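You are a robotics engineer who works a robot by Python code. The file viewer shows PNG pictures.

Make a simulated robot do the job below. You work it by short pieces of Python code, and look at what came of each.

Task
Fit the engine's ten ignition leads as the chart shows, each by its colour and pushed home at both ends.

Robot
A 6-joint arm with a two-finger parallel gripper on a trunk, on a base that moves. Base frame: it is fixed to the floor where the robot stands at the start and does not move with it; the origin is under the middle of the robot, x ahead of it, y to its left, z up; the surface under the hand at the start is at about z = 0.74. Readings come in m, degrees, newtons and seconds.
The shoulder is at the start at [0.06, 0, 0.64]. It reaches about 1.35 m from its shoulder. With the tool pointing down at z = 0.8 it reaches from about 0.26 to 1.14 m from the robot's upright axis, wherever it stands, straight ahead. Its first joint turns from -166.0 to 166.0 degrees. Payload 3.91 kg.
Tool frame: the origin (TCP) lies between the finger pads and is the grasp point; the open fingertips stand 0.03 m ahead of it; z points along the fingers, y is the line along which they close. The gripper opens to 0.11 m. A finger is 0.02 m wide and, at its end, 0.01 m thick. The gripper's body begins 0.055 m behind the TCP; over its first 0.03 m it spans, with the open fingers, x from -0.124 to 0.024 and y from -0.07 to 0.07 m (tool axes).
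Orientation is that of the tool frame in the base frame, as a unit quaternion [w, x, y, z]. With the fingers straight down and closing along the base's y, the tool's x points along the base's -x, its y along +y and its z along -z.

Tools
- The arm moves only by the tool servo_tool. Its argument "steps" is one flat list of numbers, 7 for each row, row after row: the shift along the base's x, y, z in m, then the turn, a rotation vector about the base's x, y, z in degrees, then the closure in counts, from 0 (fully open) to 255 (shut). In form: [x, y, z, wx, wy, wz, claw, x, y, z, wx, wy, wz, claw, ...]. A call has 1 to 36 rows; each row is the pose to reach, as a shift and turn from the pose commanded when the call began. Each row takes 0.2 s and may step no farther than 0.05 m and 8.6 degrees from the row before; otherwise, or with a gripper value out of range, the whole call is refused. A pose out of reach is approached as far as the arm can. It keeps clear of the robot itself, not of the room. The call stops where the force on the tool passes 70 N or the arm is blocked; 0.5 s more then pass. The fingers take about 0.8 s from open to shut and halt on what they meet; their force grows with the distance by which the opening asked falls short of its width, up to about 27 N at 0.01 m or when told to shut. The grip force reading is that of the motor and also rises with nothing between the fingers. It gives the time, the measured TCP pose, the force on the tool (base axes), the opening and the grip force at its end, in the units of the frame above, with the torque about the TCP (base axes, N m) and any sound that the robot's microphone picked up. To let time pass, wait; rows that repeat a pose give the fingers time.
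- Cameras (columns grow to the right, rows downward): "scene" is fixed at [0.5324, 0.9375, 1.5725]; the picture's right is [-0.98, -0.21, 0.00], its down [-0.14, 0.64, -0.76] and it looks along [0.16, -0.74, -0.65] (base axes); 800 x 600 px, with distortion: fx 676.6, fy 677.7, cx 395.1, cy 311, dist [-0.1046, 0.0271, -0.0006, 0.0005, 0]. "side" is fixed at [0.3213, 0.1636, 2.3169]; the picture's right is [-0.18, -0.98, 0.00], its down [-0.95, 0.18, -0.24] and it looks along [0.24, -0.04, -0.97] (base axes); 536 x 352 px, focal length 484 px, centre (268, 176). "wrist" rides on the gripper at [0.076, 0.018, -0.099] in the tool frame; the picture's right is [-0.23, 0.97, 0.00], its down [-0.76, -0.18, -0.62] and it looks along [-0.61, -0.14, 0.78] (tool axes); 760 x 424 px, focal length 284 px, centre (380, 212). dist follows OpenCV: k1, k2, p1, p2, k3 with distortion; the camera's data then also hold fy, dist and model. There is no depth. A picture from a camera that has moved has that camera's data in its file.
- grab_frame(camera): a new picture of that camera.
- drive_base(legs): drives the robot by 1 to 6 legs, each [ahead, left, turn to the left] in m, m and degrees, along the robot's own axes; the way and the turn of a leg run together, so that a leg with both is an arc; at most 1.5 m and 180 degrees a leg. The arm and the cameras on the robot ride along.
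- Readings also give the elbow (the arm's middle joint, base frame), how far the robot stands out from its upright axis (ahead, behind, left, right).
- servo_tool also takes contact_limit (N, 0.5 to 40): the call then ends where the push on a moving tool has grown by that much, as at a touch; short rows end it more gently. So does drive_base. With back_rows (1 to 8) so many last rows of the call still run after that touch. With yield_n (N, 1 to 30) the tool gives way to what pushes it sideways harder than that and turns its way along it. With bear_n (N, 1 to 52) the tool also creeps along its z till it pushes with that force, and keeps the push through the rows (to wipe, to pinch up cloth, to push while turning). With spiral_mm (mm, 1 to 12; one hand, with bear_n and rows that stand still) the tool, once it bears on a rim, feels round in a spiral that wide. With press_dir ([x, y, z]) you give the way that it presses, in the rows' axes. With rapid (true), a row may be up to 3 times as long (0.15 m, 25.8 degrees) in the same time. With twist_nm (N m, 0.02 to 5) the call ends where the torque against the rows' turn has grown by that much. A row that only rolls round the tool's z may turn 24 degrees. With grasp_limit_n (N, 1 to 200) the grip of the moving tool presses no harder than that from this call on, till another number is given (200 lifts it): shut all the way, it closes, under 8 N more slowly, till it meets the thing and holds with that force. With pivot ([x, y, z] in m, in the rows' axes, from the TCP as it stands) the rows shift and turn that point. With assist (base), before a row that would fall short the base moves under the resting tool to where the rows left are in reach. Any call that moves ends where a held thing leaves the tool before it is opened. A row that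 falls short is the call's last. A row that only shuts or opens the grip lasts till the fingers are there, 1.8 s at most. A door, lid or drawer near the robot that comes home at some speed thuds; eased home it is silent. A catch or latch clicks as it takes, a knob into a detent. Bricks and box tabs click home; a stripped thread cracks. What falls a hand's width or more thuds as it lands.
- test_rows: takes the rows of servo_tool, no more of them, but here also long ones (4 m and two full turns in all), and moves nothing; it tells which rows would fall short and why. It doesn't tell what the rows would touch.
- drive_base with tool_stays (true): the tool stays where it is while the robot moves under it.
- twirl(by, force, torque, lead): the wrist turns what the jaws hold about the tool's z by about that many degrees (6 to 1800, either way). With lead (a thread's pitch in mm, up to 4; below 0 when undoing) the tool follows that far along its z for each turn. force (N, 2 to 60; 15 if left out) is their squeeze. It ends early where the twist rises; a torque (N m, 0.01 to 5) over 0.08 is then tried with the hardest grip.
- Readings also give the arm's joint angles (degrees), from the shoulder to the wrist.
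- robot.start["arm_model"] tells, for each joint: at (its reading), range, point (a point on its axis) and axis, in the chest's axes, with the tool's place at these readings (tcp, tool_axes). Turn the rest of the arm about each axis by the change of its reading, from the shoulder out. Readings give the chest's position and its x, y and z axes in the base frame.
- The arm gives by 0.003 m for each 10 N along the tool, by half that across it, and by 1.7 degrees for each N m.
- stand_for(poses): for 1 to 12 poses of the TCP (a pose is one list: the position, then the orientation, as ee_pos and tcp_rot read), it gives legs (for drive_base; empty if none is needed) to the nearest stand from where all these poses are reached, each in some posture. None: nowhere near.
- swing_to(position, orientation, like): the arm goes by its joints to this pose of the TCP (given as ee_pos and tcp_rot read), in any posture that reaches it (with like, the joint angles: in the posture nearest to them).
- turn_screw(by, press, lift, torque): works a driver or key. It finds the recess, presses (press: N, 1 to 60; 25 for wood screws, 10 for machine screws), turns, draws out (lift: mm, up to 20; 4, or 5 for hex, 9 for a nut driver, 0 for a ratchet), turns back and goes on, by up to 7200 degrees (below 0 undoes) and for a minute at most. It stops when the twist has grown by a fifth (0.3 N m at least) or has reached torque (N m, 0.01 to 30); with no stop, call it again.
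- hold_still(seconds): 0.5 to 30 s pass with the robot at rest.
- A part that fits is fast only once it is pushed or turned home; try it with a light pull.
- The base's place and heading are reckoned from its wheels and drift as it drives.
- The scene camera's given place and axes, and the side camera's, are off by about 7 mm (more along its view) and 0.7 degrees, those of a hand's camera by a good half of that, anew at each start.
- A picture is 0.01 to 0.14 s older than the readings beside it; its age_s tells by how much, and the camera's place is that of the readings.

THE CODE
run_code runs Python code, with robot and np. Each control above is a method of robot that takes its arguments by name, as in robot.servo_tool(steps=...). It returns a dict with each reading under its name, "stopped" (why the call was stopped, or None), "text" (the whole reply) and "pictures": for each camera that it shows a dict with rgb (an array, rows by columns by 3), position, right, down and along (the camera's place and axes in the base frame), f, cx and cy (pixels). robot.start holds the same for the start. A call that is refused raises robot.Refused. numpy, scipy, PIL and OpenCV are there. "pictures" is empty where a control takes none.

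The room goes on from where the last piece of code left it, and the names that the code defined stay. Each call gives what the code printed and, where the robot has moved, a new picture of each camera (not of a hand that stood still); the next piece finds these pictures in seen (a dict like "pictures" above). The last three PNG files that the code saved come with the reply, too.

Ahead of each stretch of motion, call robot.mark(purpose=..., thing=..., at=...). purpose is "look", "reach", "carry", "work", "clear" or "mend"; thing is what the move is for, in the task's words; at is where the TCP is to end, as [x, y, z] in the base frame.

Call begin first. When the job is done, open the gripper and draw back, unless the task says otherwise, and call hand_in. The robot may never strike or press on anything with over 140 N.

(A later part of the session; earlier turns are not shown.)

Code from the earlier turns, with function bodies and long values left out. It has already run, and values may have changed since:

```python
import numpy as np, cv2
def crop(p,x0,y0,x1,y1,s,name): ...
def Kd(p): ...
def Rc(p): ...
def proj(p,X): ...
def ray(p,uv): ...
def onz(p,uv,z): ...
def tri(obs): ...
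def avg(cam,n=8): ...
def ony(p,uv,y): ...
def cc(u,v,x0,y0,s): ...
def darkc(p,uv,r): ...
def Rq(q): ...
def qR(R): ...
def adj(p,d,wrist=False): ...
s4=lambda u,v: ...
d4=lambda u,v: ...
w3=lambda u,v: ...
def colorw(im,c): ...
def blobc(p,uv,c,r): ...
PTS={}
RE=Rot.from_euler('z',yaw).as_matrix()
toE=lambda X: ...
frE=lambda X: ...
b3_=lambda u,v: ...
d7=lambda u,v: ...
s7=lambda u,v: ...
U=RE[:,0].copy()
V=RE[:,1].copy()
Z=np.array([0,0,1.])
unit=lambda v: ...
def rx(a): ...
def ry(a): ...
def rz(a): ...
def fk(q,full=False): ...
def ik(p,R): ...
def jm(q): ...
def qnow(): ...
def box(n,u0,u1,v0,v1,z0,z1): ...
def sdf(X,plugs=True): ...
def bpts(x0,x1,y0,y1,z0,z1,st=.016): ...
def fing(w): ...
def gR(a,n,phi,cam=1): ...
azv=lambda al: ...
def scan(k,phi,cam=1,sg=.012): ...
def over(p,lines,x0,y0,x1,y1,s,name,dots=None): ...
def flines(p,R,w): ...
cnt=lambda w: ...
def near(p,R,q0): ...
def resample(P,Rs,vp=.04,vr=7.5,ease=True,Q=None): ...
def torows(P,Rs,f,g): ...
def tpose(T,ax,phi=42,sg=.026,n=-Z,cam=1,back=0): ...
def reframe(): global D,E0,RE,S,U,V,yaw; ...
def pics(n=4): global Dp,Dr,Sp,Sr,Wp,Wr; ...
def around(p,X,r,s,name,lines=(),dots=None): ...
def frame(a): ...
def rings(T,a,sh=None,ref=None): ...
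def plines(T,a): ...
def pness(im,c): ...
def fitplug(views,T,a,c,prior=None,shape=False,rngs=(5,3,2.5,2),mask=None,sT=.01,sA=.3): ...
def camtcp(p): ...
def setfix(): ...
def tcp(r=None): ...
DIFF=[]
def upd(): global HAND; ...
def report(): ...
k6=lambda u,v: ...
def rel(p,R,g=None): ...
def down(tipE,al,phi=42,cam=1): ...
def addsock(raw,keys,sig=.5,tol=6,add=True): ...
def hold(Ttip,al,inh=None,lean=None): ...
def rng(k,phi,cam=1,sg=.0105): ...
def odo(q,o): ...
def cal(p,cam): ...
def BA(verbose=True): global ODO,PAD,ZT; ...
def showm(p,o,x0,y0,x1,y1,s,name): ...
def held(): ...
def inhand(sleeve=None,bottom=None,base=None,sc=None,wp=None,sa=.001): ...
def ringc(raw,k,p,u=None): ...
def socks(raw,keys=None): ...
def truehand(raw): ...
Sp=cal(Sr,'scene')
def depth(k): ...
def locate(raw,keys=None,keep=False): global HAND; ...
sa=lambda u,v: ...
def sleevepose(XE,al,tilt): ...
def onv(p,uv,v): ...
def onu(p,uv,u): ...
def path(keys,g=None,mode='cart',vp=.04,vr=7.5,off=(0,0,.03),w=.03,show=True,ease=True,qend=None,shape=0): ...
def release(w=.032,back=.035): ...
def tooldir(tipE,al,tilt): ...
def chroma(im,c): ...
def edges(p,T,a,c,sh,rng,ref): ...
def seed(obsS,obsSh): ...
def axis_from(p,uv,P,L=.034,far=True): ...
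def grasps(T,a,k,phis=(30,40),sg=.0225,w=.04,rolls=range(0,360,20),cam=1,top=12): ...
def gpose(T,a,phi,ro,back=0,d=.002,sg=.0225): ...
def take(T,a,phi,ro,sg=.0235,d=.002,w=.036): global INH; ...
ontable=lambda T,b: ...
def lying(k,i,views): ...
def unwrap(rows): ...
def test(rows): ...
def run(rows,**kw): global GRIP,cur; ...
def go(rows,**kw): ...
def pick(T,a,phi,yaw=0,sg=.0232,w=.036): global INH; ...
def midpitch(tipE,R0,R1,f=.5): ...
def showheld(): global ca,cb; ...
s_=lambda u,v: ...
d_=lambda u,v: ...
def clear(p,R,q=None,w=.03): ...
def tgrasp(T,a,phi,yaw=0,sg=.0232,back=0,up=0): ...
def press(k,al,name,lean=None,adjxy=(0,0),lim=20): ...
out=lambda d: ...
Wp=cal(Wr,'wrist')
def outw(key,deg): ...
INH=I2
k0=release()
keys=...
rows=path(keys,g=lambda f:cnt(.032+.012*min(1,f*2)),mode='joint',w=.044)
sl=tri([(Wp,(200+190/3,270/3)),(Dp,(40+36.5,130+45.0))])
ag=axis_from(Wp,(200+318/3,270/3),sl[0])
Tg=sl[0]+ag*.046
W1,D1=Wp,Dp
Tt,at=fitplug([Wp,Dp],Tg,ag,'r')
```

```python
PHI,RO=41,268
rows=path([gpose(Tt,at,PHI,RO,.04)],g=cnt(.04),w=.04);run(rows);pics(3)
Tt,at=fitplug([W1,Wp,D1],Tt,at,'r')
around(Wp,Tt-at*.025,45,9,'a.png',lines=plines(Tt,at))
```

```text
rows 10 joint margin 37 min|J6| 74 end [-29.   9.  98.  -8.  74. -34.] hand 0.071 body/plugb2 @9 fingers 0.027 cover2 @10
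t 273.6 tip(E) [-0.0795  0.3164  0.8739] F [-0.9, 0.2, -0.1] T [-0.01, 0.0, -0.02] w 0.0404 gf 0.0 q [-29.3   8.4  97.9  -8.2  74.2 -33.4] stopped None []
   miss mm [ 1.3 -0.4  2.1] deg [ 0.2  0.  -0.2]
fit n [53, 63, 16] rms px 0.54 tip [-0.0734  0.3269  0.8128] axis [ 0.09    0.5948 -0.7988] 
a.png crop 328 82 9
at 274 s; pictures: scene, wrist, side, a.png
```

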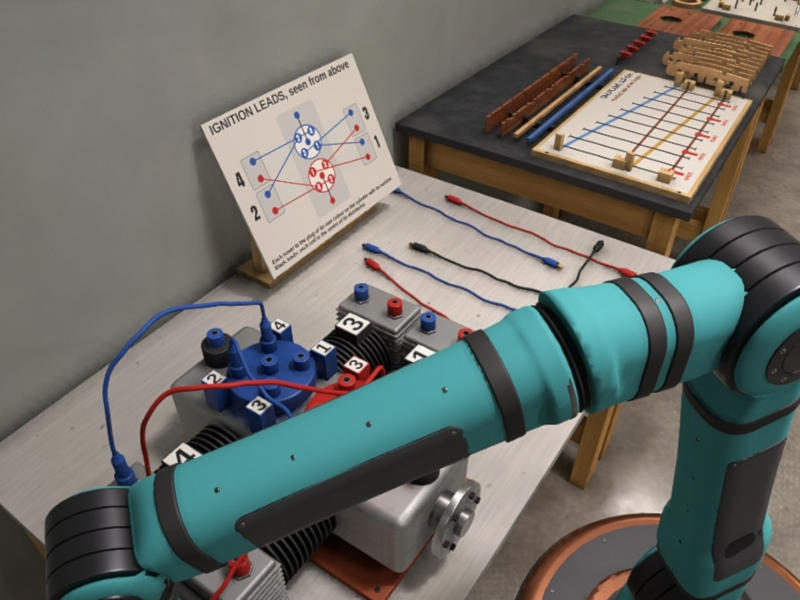

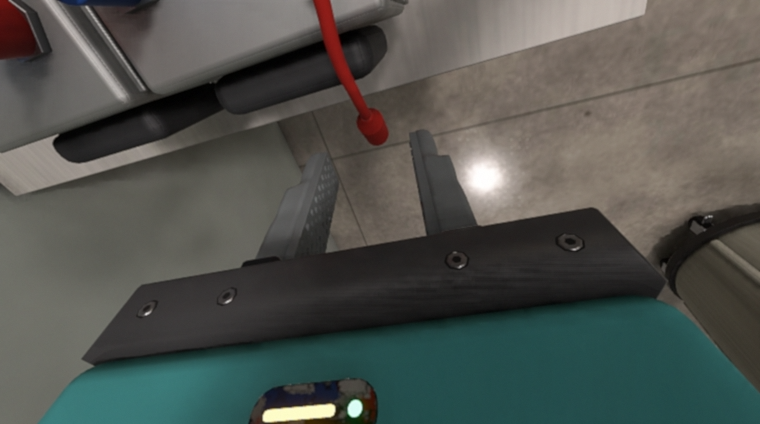

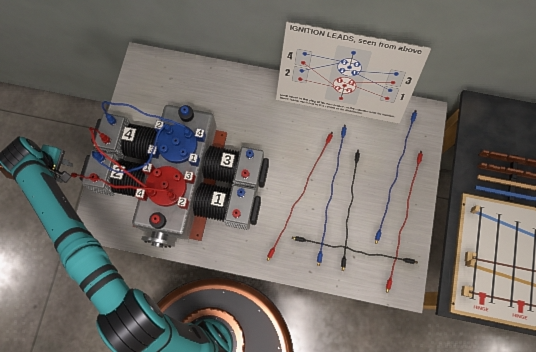

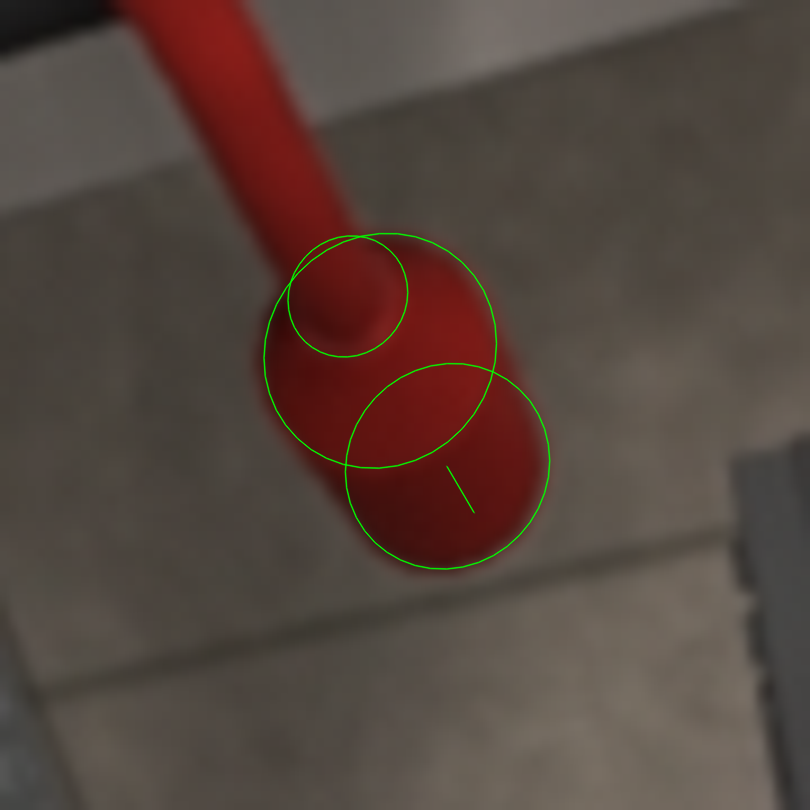

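```python
ca=take(Tt,at,PHI,RO,sg=.022)
```

```text
rows 4 joint margin 42 min|J6| 70 end [-28.  10. 101.  -7.  70. -35.] hand 0.038 cam/r2 @4 fingers 0.022 cover2 @4
t 275.4 tip(E) [-0.0761  0.3118  0.8285] F [0.3, 0.1, -0.2] T [0.03, -0.02, 0.01] w 0.0152 gf 27.3 q [-28.2   9.3 101.6  -6.8  69.3 -34.8] stopped None []
   miss mm [-0.8 -0.1 -0.7] deg [0.2 0.1 0. ]
a.png crop 341 132 14
at 275 s; pictures: scene, wrist, side, a.png
```

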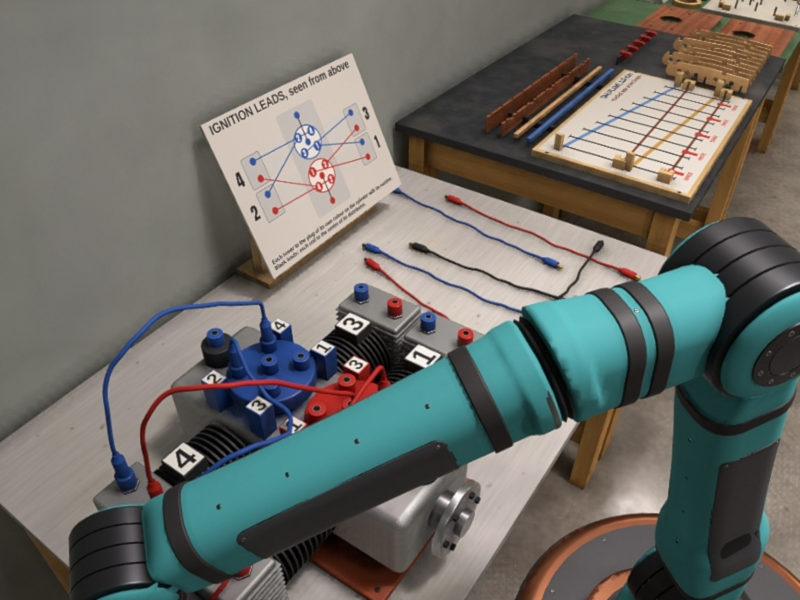

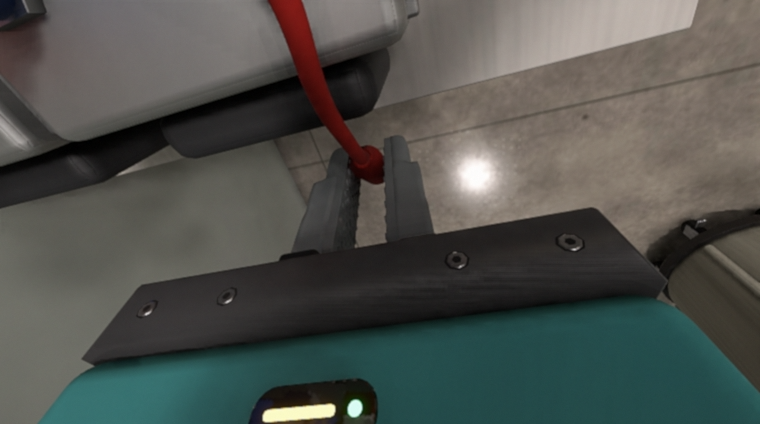

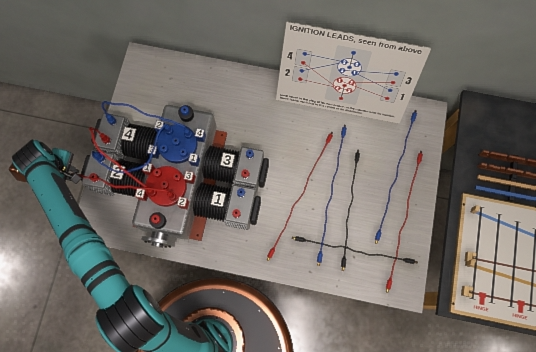

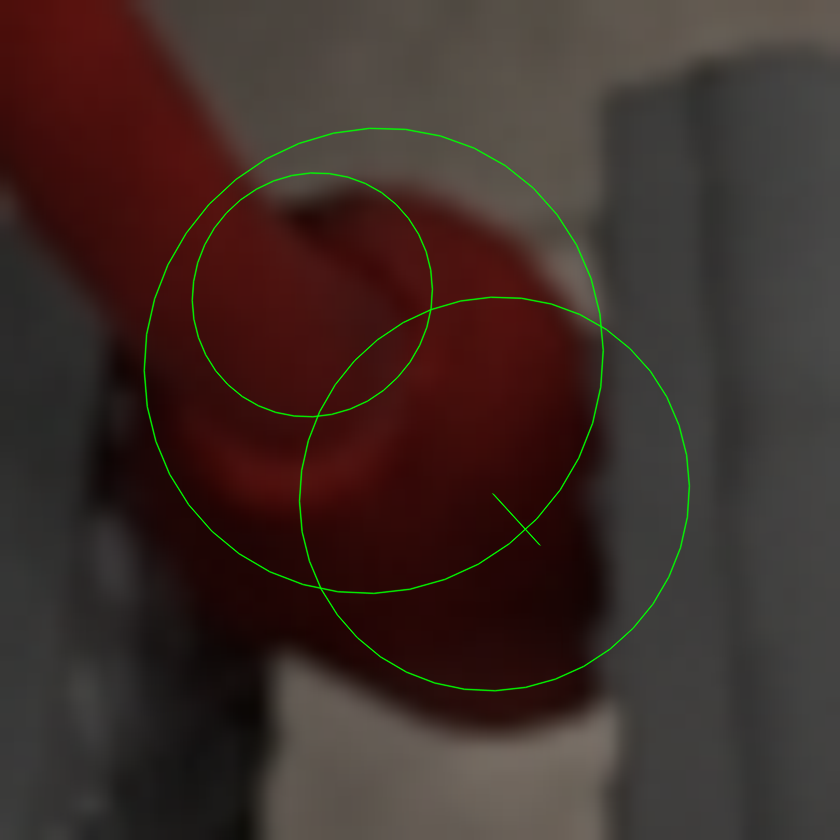

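```python
INH0=INH;INH=inhand(ca(302,365),ca(490,733)[1],sa=.0015)
T,A=held();around(Wp,T-A*.025,30,14,'a.png',lines=plines(T,A))
for al in (-65,-75,-85,-95):
    p,R=hold(PTS['r2']-Z*.012,al);q=ik(p,R)[0];print(al,np.round(q),clear(p,R,q,.032))
AL=-80;p0,R0=tcp();R1=hold(PTS['r2'],AL)[1];tipE=toE(p0+R0[:,2]*.03)
keys=[midpitch(tipE+[0,.003,.06],R0,R1,.2),midpitch([-.08,.29,.965],R0,R1,.7),hold(PTS['r2']+Z*.04+V*.018,AL),hold(PTS['r2']+Z*.018,AL)]
rows=path(keys,vp=.028)
```

```text
inhand d [-2.  -0.4] tilt 0.9 scene off [0. 0. 0.] res [ 0.9 -0.1 -0. ] [-0.0168 -0.      0.0439] [-0.6435  0.      0.7654]
a.png crop 342 136 14
-65 [-33.   8.  99. -34.  95. -56.] (np.float64(0.0731), 'body/plugb2', np.float64(0.0058), 'r2')
-75 [-32.  10.  97. -30. 100. -49.] (np.float64(0.0663), 'body/plugb2', np.float64(0.0058), 'r2')
-85 [-30.  12.  95. -27. 104. -42.] (np.float64(0.0597), 'body/plugb2', np.float64(0.0058), 'r2')
-95 [-29.  13.  93. -22. 108. -34.] (np.float64(0.0524), 'body/plugb2', np.float64(0.0058), 'r2')
rows 10 joint margin 8 min|J6| 72 end [-31.  10.  93. -29. 105. -47.] hand 0.052 body/head2 @1 fingers 0.024 cover2 @1
at 275 s; pictures: a.png
```

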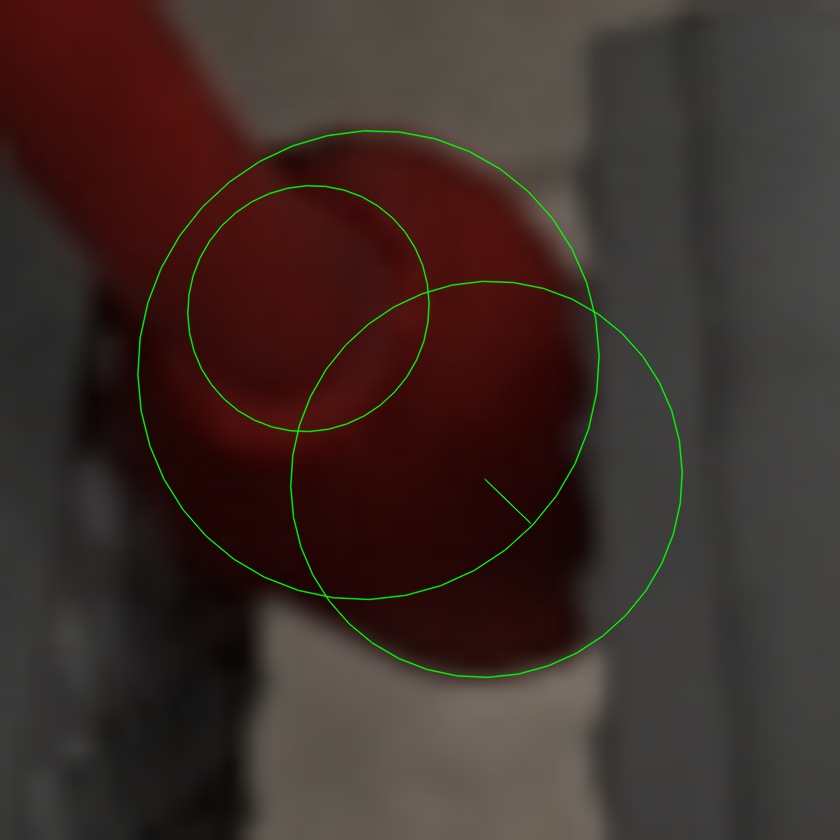

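```python
robot.mark(purpose='carry',thing='red lead to the red plug of cylinder 2',at=[float(x) for x in hold(PTS['r2']+Z*.018,AL)[0]])
go(rows);pics(3);o=locate(Wr);Wp=cal(Wr,'wrist');print(o.keys());depth('r2');showheld()
```

```text
every row is in reach
t 277.9 tip(E) [-0.0826  0.2213  0.9523] F [-0.1, -0.1, -0.8] T [0.04, 0.04, 0.0] w 0.015 gf 27.9 q [-31.2   9.9  93.3 -29.  104.9 -46.8] stopped None []
   miss mm [ 2.1  3.2 -1.7] deg [-0.3  0.1  0. ]
{}
dict_keys([])
depth -16.4 mm, off [2. 3.]
a.png crop 342 136 12
b.png crop 195 508 12
at 278 s; pictures: scene, wrist, side, a.png, b.png
```

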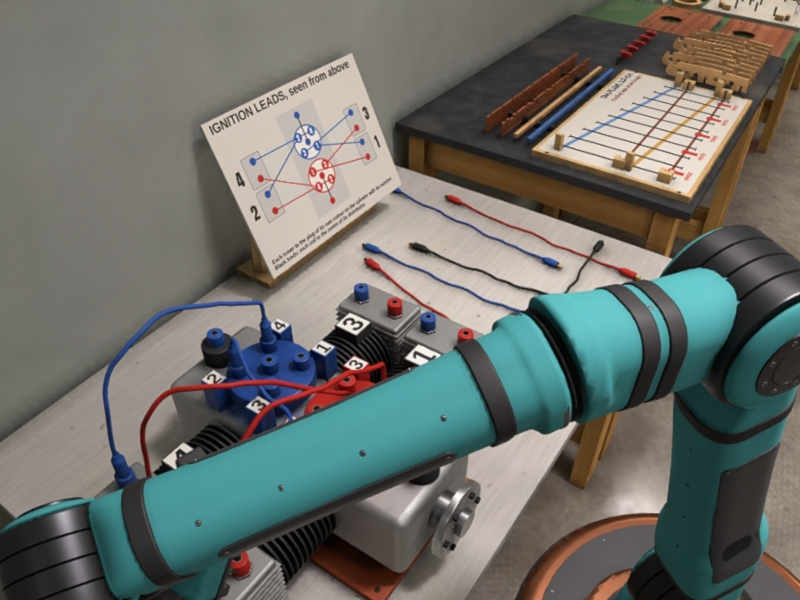

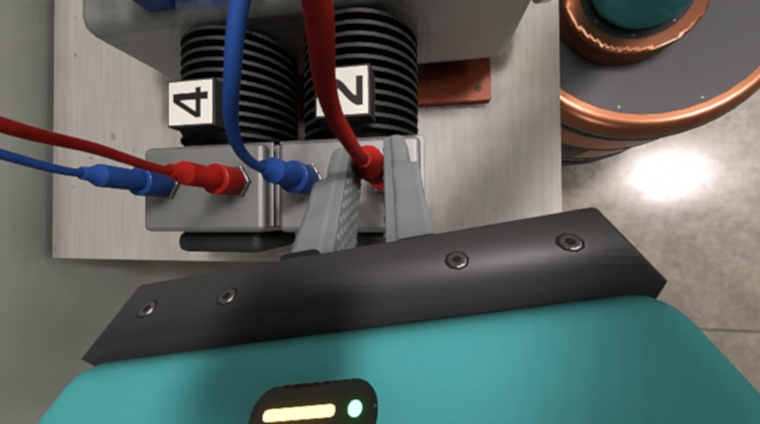

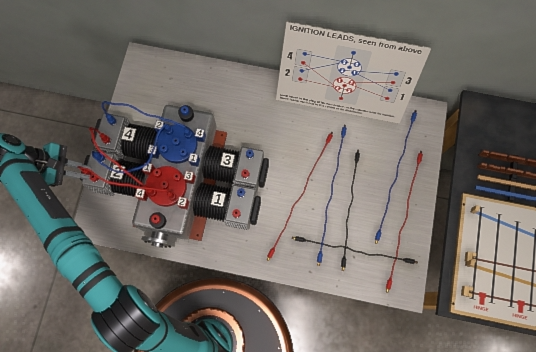

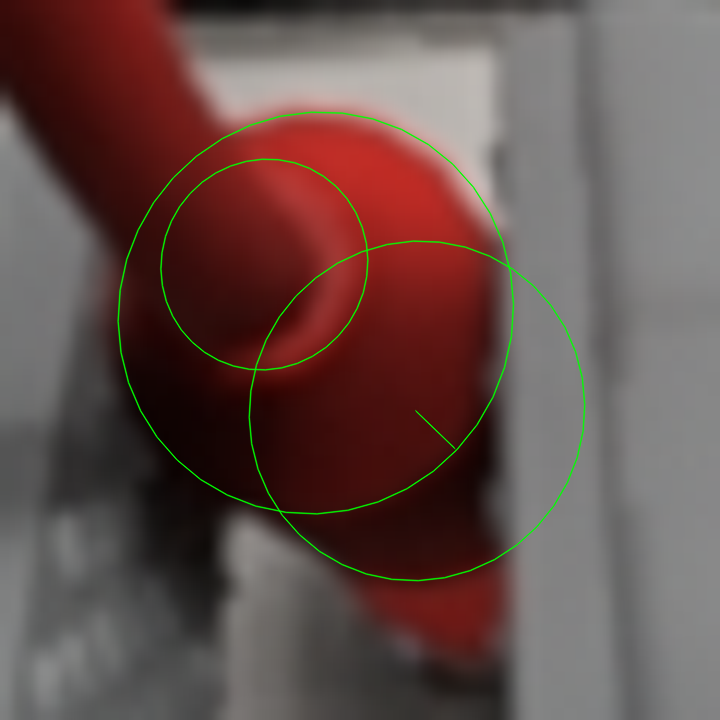

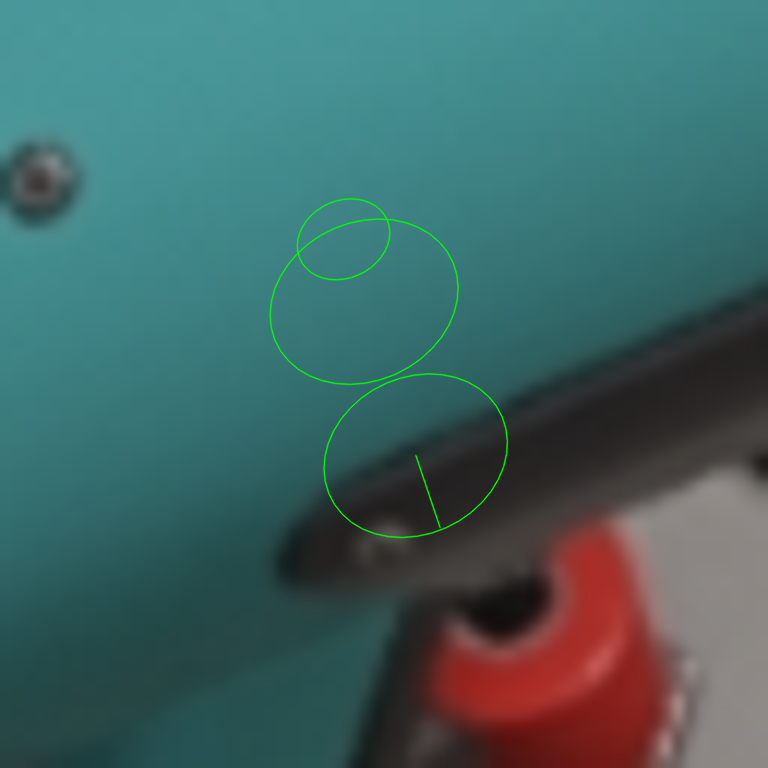

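```python
print(np.round(DIFF[-1],2))
def circ(C,r,n=40): t=np.linspace(0,2*np.pi,n)[:,None];return C+r*(U*np.cos(t)+V*np.sin(t))
L=[]
for k in ('r2','b2','r4','b4'):
    L+= [circ(PTS[k],.011),circ(PTS[k]-Z*.022,.011)]
    if k!='r2': L+=plines(PTS[k]-Z*.012,-Z)
print(type(plines(T,A)),len(plines(T,A)))
over(Wp,L,240,135,440,235,8,'a.png');over(Wp,L,70,140,270,220,8,'b.png')
```

```text
[ 2.03  0.38 -1.67 -0.13  0.06 -0.09]
<class 'list'> 4
at 278 s; pictures: a.png, b.png
```

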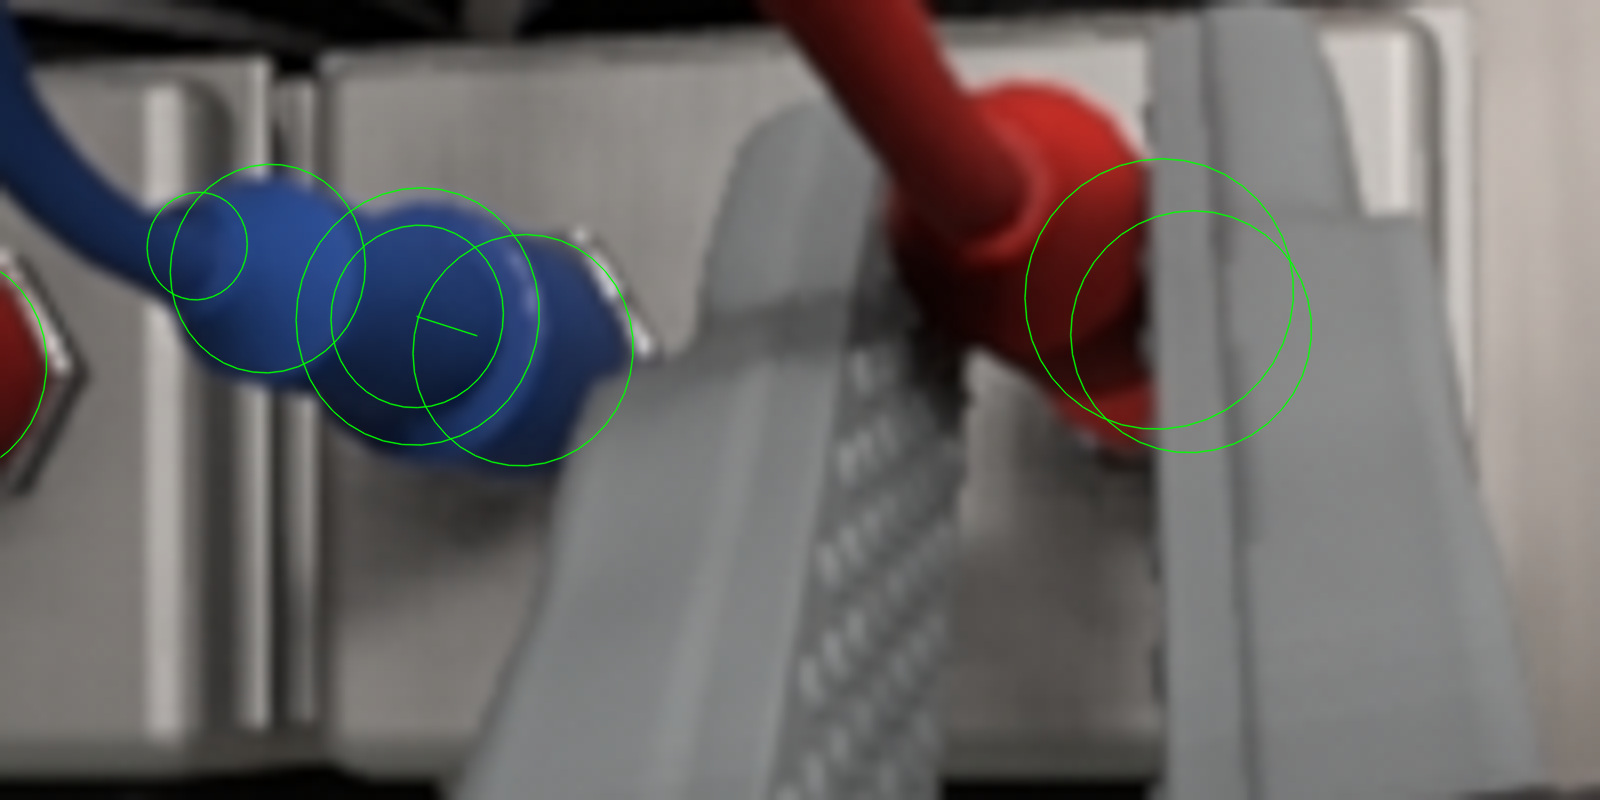

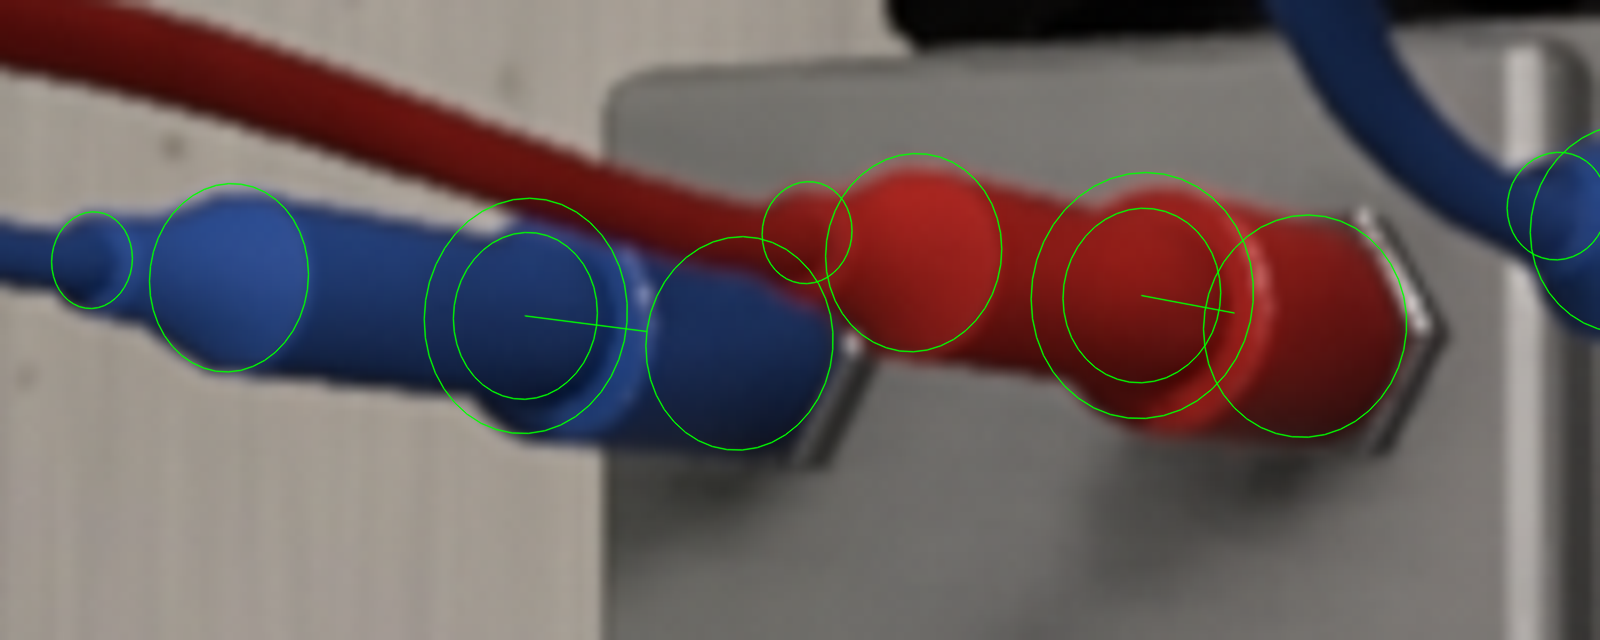

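```python
d=V*.0012-U*.0007
ok=press('r2',AL,'red lead onto the red plug of cylinder 2',adjxy=d[:2]);pics(3)
```

```text
t 280.4 tip(E) [-0.0837  0.2183  0.9226] F [2.8, -4.3, 9.2] T [-0.28, -0.09, 0.06] w 0.015 gf 27.2 q [-31.2  10.1  96.3 -28.9 101.8 -45.2] stopped None ['heard: snap']
   miss mm [-0.1 -0.5  4.7] deg [-0.4 -0.3  0.2]
depth 13.2 mm, off [-0.1  0.6]
t 281.1 tip(E) [-0.0825  0.2165  0.923 ] F [4.3, -1.9, -4.3] T [-0.04, -0.16, 0.06] w 0.015 gf 27.4 q [-31.1  10.   96.3 -28.7 101.7 -45.4] stopped None []
   miss mm [ 0.5 -2.3 -4.6] deg [0.3 0.1 0. ]
depth 12.8 mm, off [ 0.3 -1.4]
HOME
at 281 s; pictures: scene, wrist, side
```

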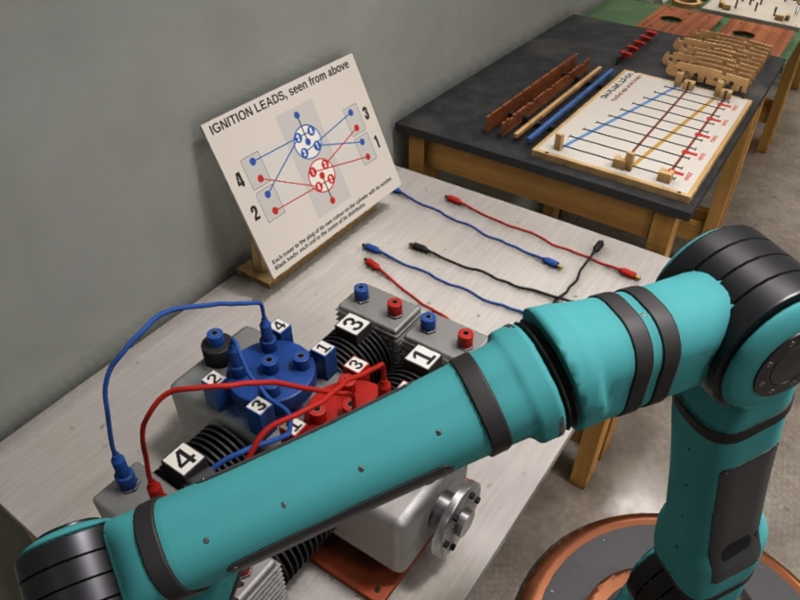

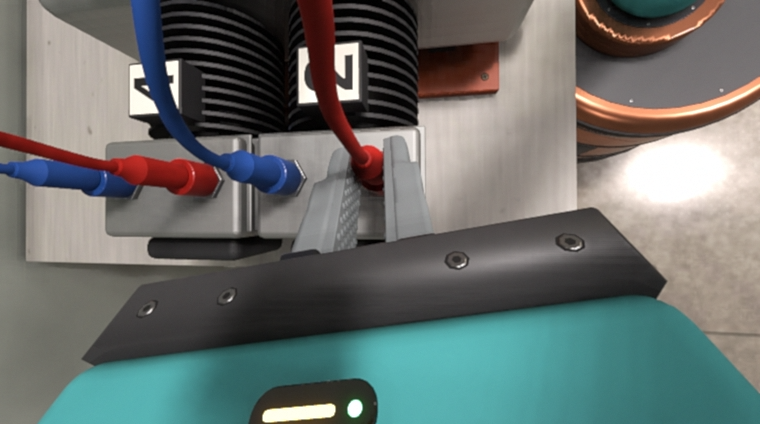

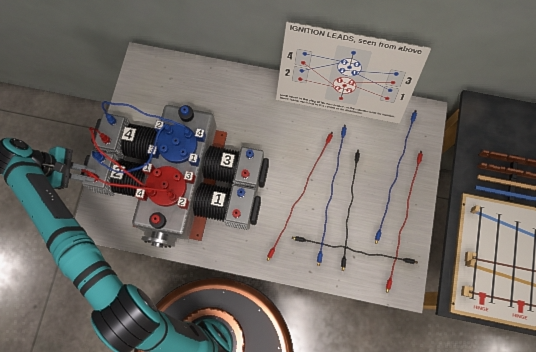

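```python
Tt,at=lying('kB',1,[Sp,Dp])
around(Sp,Tt-at*.025,20,18,'a.png',lines=plines(Tt,at));around(Dp,Tt-at*.025,14,24,'b.png',lines=plines(Tt,at))
for phi in (42,45):
  for yw in (-10,0,10):
    p,R=tgrasp(Tt,at,phi,yw);s=ik(p,R);print(phi,yw,[np.round(q) for q in s[:2]],clear(p,R,s[0],.04))
for k in ('RC','Rcoil','BC','Bcoil','B1','R3','B3','R1'): rng(k,42)
```

```text
fit n [21, 14] rms px 0.53 tip [ 0.2262 -0.5597  0.7475] axis [ 0.9913  0.1314 -0.011 ] 
a.png crop 396 227 18
b.png crop 343 140 24
42 -10 [array([ 56.,  15., 112.,  69.,  24., -89.]), array([  56.,   15.,  112., -111.,  -24.,   91.])] (np.float64(0.0155), 'cam/table', np.float64(0.0005), 'table')
42 0 [array([ 58.,  17., 110.,  67.,  34., -95.]), array([  58.,   17.,  110., -113.,  -34.,   85.])] (np.float64(0.0155), 'cam/table', np.float64(0.0005), 'table')
42 10 [array([  60.,   18.,  107.,   64.,   42., -100.]), array([  60.,   18.,  107., -116.,  -42.,   80.])] (np.float64(0.0155), 'cam/table', np.float64(0.0005), 'table')
45 -10 [array([ 56.,  15., 111.,  59.,  25., -80.]), array([  56.,   15.,  111., -121.,  -25.,  100.])] (np.float64(0.0235), 'cam/table', np.float64(0.0005), 'table')
45 0 [array([ 57.,  17., 109.,  60.,  34., -89.]), array([  57.,   17.,  109., -120.,  -34.,   91.])] (np.float64(0.0235), 'cam/table', np.float64(0.0005), 'table')
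45 10 [array([ 59.,  18., 106.,  59.,  42., -95.]), array([  59.,   18.,  106., -121.,  -42.,   85.])] (np.float64(0.0235), 'cam/table', np.float64(0.0005), 'table')
RC 42 -105:37 -90:35 -75:33 -60:33 -45:32 -30:30 -15:23 0:21 15:23 30:30 45:32 60:33 75:36 90:38 105:38 120:21 135:13 150:3
Rcoil 42 -105:24 -90:38 -75:52 -60:65 -45:79 -30:78 -15:80 0:85 15:80 45:79 60:66 75:52 90:38 105:24 120:15 135:-2 150:-2 165:-7
BC 42 -105:36 -90:35 -75:35 -60:21 -45:13 -30:3 -15:-1 0:-4 30:3 45:13 60:21 75:38 90:38 105:36 120:33 135:32 150:30
Bcoil 42 -105:53 -90:37 -75:24 -60:15 -45:-2 -30:-2 -15:-6 0:-5 30:-2 45:-2 60:15 75:24 90:38 105:53 120:66 135:79
B1 42 -105:16 -90:21 -75:18 -60:13 -45:-1 -30:-3 -15:-5 0:-2 30:-2 45:22 60:38 75:35 90:36 105:33 120:35 135:32 150:25
R3 42 -120:13 -105:18 -90:21 -75:16 -60:9 -45:6 -30:6 -15:2 0:5 30:25 45:32 60:38 75:32 90:37 105:31 120:38 135:22 150:-2
B3 42 -105:11 -90:14 -75:11 -60:16 -45:22 -30:-2 -15:-2 0:-2 15:-6 30:-4 45:-0 60:13 75:18 90:21 105:16 120:9 135:6 150:5
R1 42 -105:13 -90:13 -75:17 -60:14 -45:32 -30:25 -15:15 0:5 15:2 30:6 45:6 60:9 75:16 90:21 105:18 120:13 135:-1 150:-4
at 281 s; pictures: a.png, b.png
```

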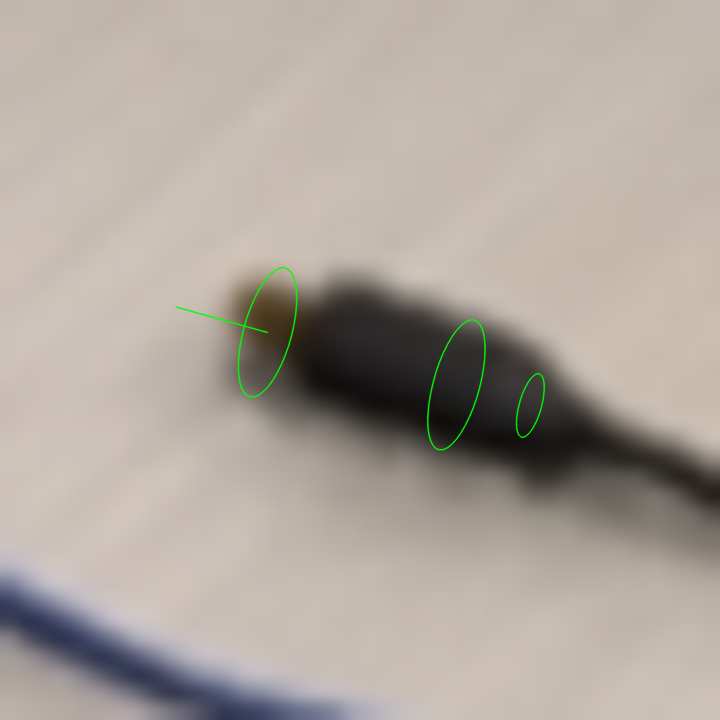

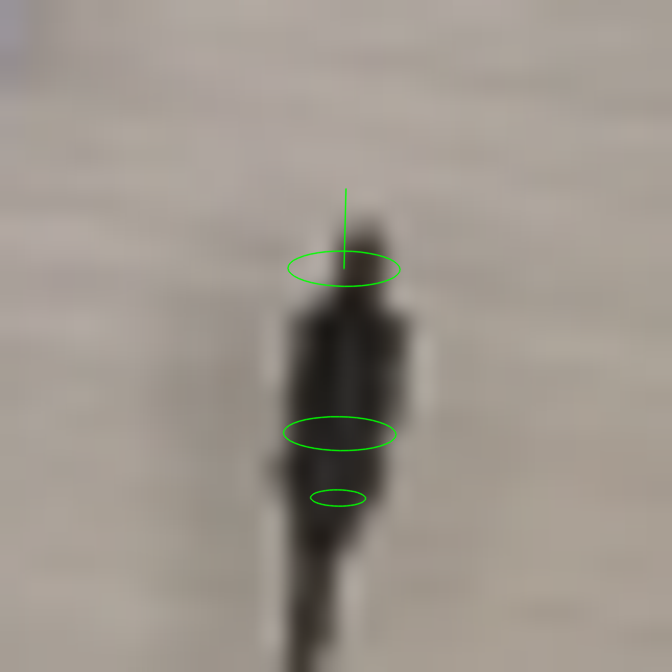

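```python
Tt=frE([.2205,-.5615,.7475]);at=unit(U+V*.04)
PHI,YW=42,0
pre=tgrasp(Tt,at,PHI,YW,back=.03,up=.025)
k0=release()
keys=[k0,tooldir([-.085,.29,1.06],-85,22),tooldir([-.05,.16,1.15],-100,5),tooldir([.04,-.2,1.12],-145,-15),tooldir([.14,-.50,.90],-175,-42),pre]
rows=path(keys,g=lambda f:cnt(.032+.01*min(1,f*2)),w=.042)
robot.mark(purpose='reach',thing='black lead on the table',at=[float(x) for x in tgrasp(Tt,at,PHI,YW)[0]])
print(test(rows))
```

```text
t 282.0 tip(E) [-0.0839  0.2169  0.9233] F [-0.4, 0.0, -0.1] T [-0.01, 0.02, -0.01] w 0.0319 gf 0.1 q [-31.2  10.   96.3 -28.6 101.7 -45.3] stopped None []
   miss mm [-1.1  0.9  2.3] deg [ 0.1 -0.1 -0. ]
rows 33 joint margin 6 min|J6| 31 end [ 58.  12. 112.  62.  31. -86.] hand 0.061 cam/table @33 fingers 0.012 plugr2 @1
every row is in reach
True
at 282 s; pictures: scene, wrist, side
```

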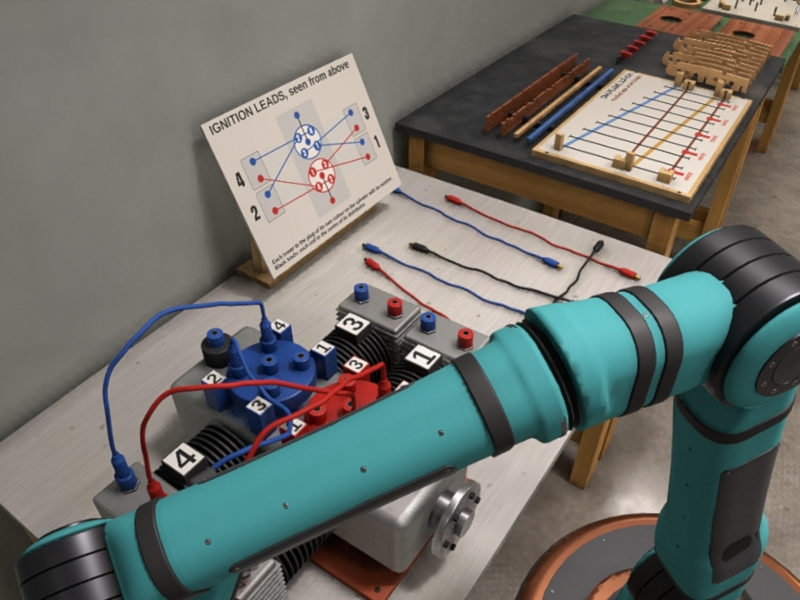

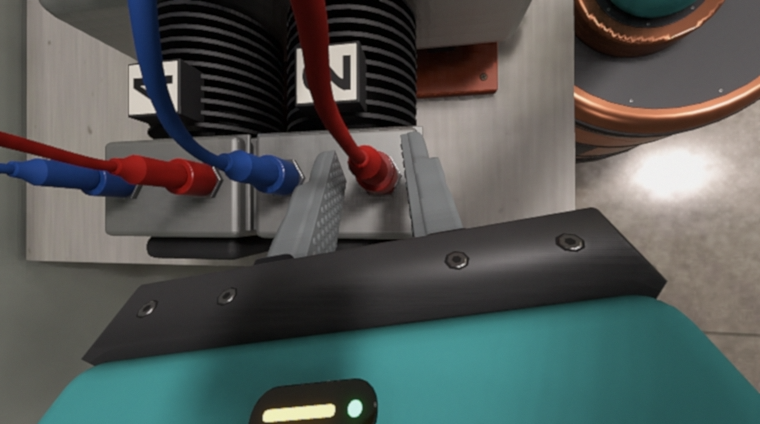

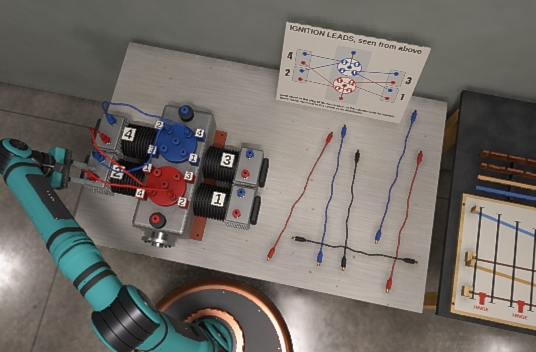

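```python
run(rows);pics(4)
Tt,at=fitplug([Wp],Tt,at,'k',prior=ontable,sT=.004,sA=.15)
around(Wp,Tt-at*.025,50,8,'a.png',lines=plines(Tt,at));crop(Sp,80,270,480,600,4,'b.png');crop(Dp,70,90,230,230,9,'c.png')
```

```text
t 289.8 tip(E) [ 0.1753 -0.5652  0.7907] F [1.3, -0.9, -0.3] T [0.01, 0.0, -0.01] w 0.0411 gf 0.1 q [ 58.7  11.2 112.1  63.4  31.5 -87.6] stopped None []
   miss mm [-0.6 -1.8 -2.6] deg [-0.1 -0.1  0.2]
fit n [58] rms px 0.33 tip [ 0.2186 -0.5662  0.7465] axis [ 0.9999  0.0156 -0.0042] 
a.png crop 311 45 8
at 290 s; pictures: scene, wrist, side, a.png, b.png, c.png
```

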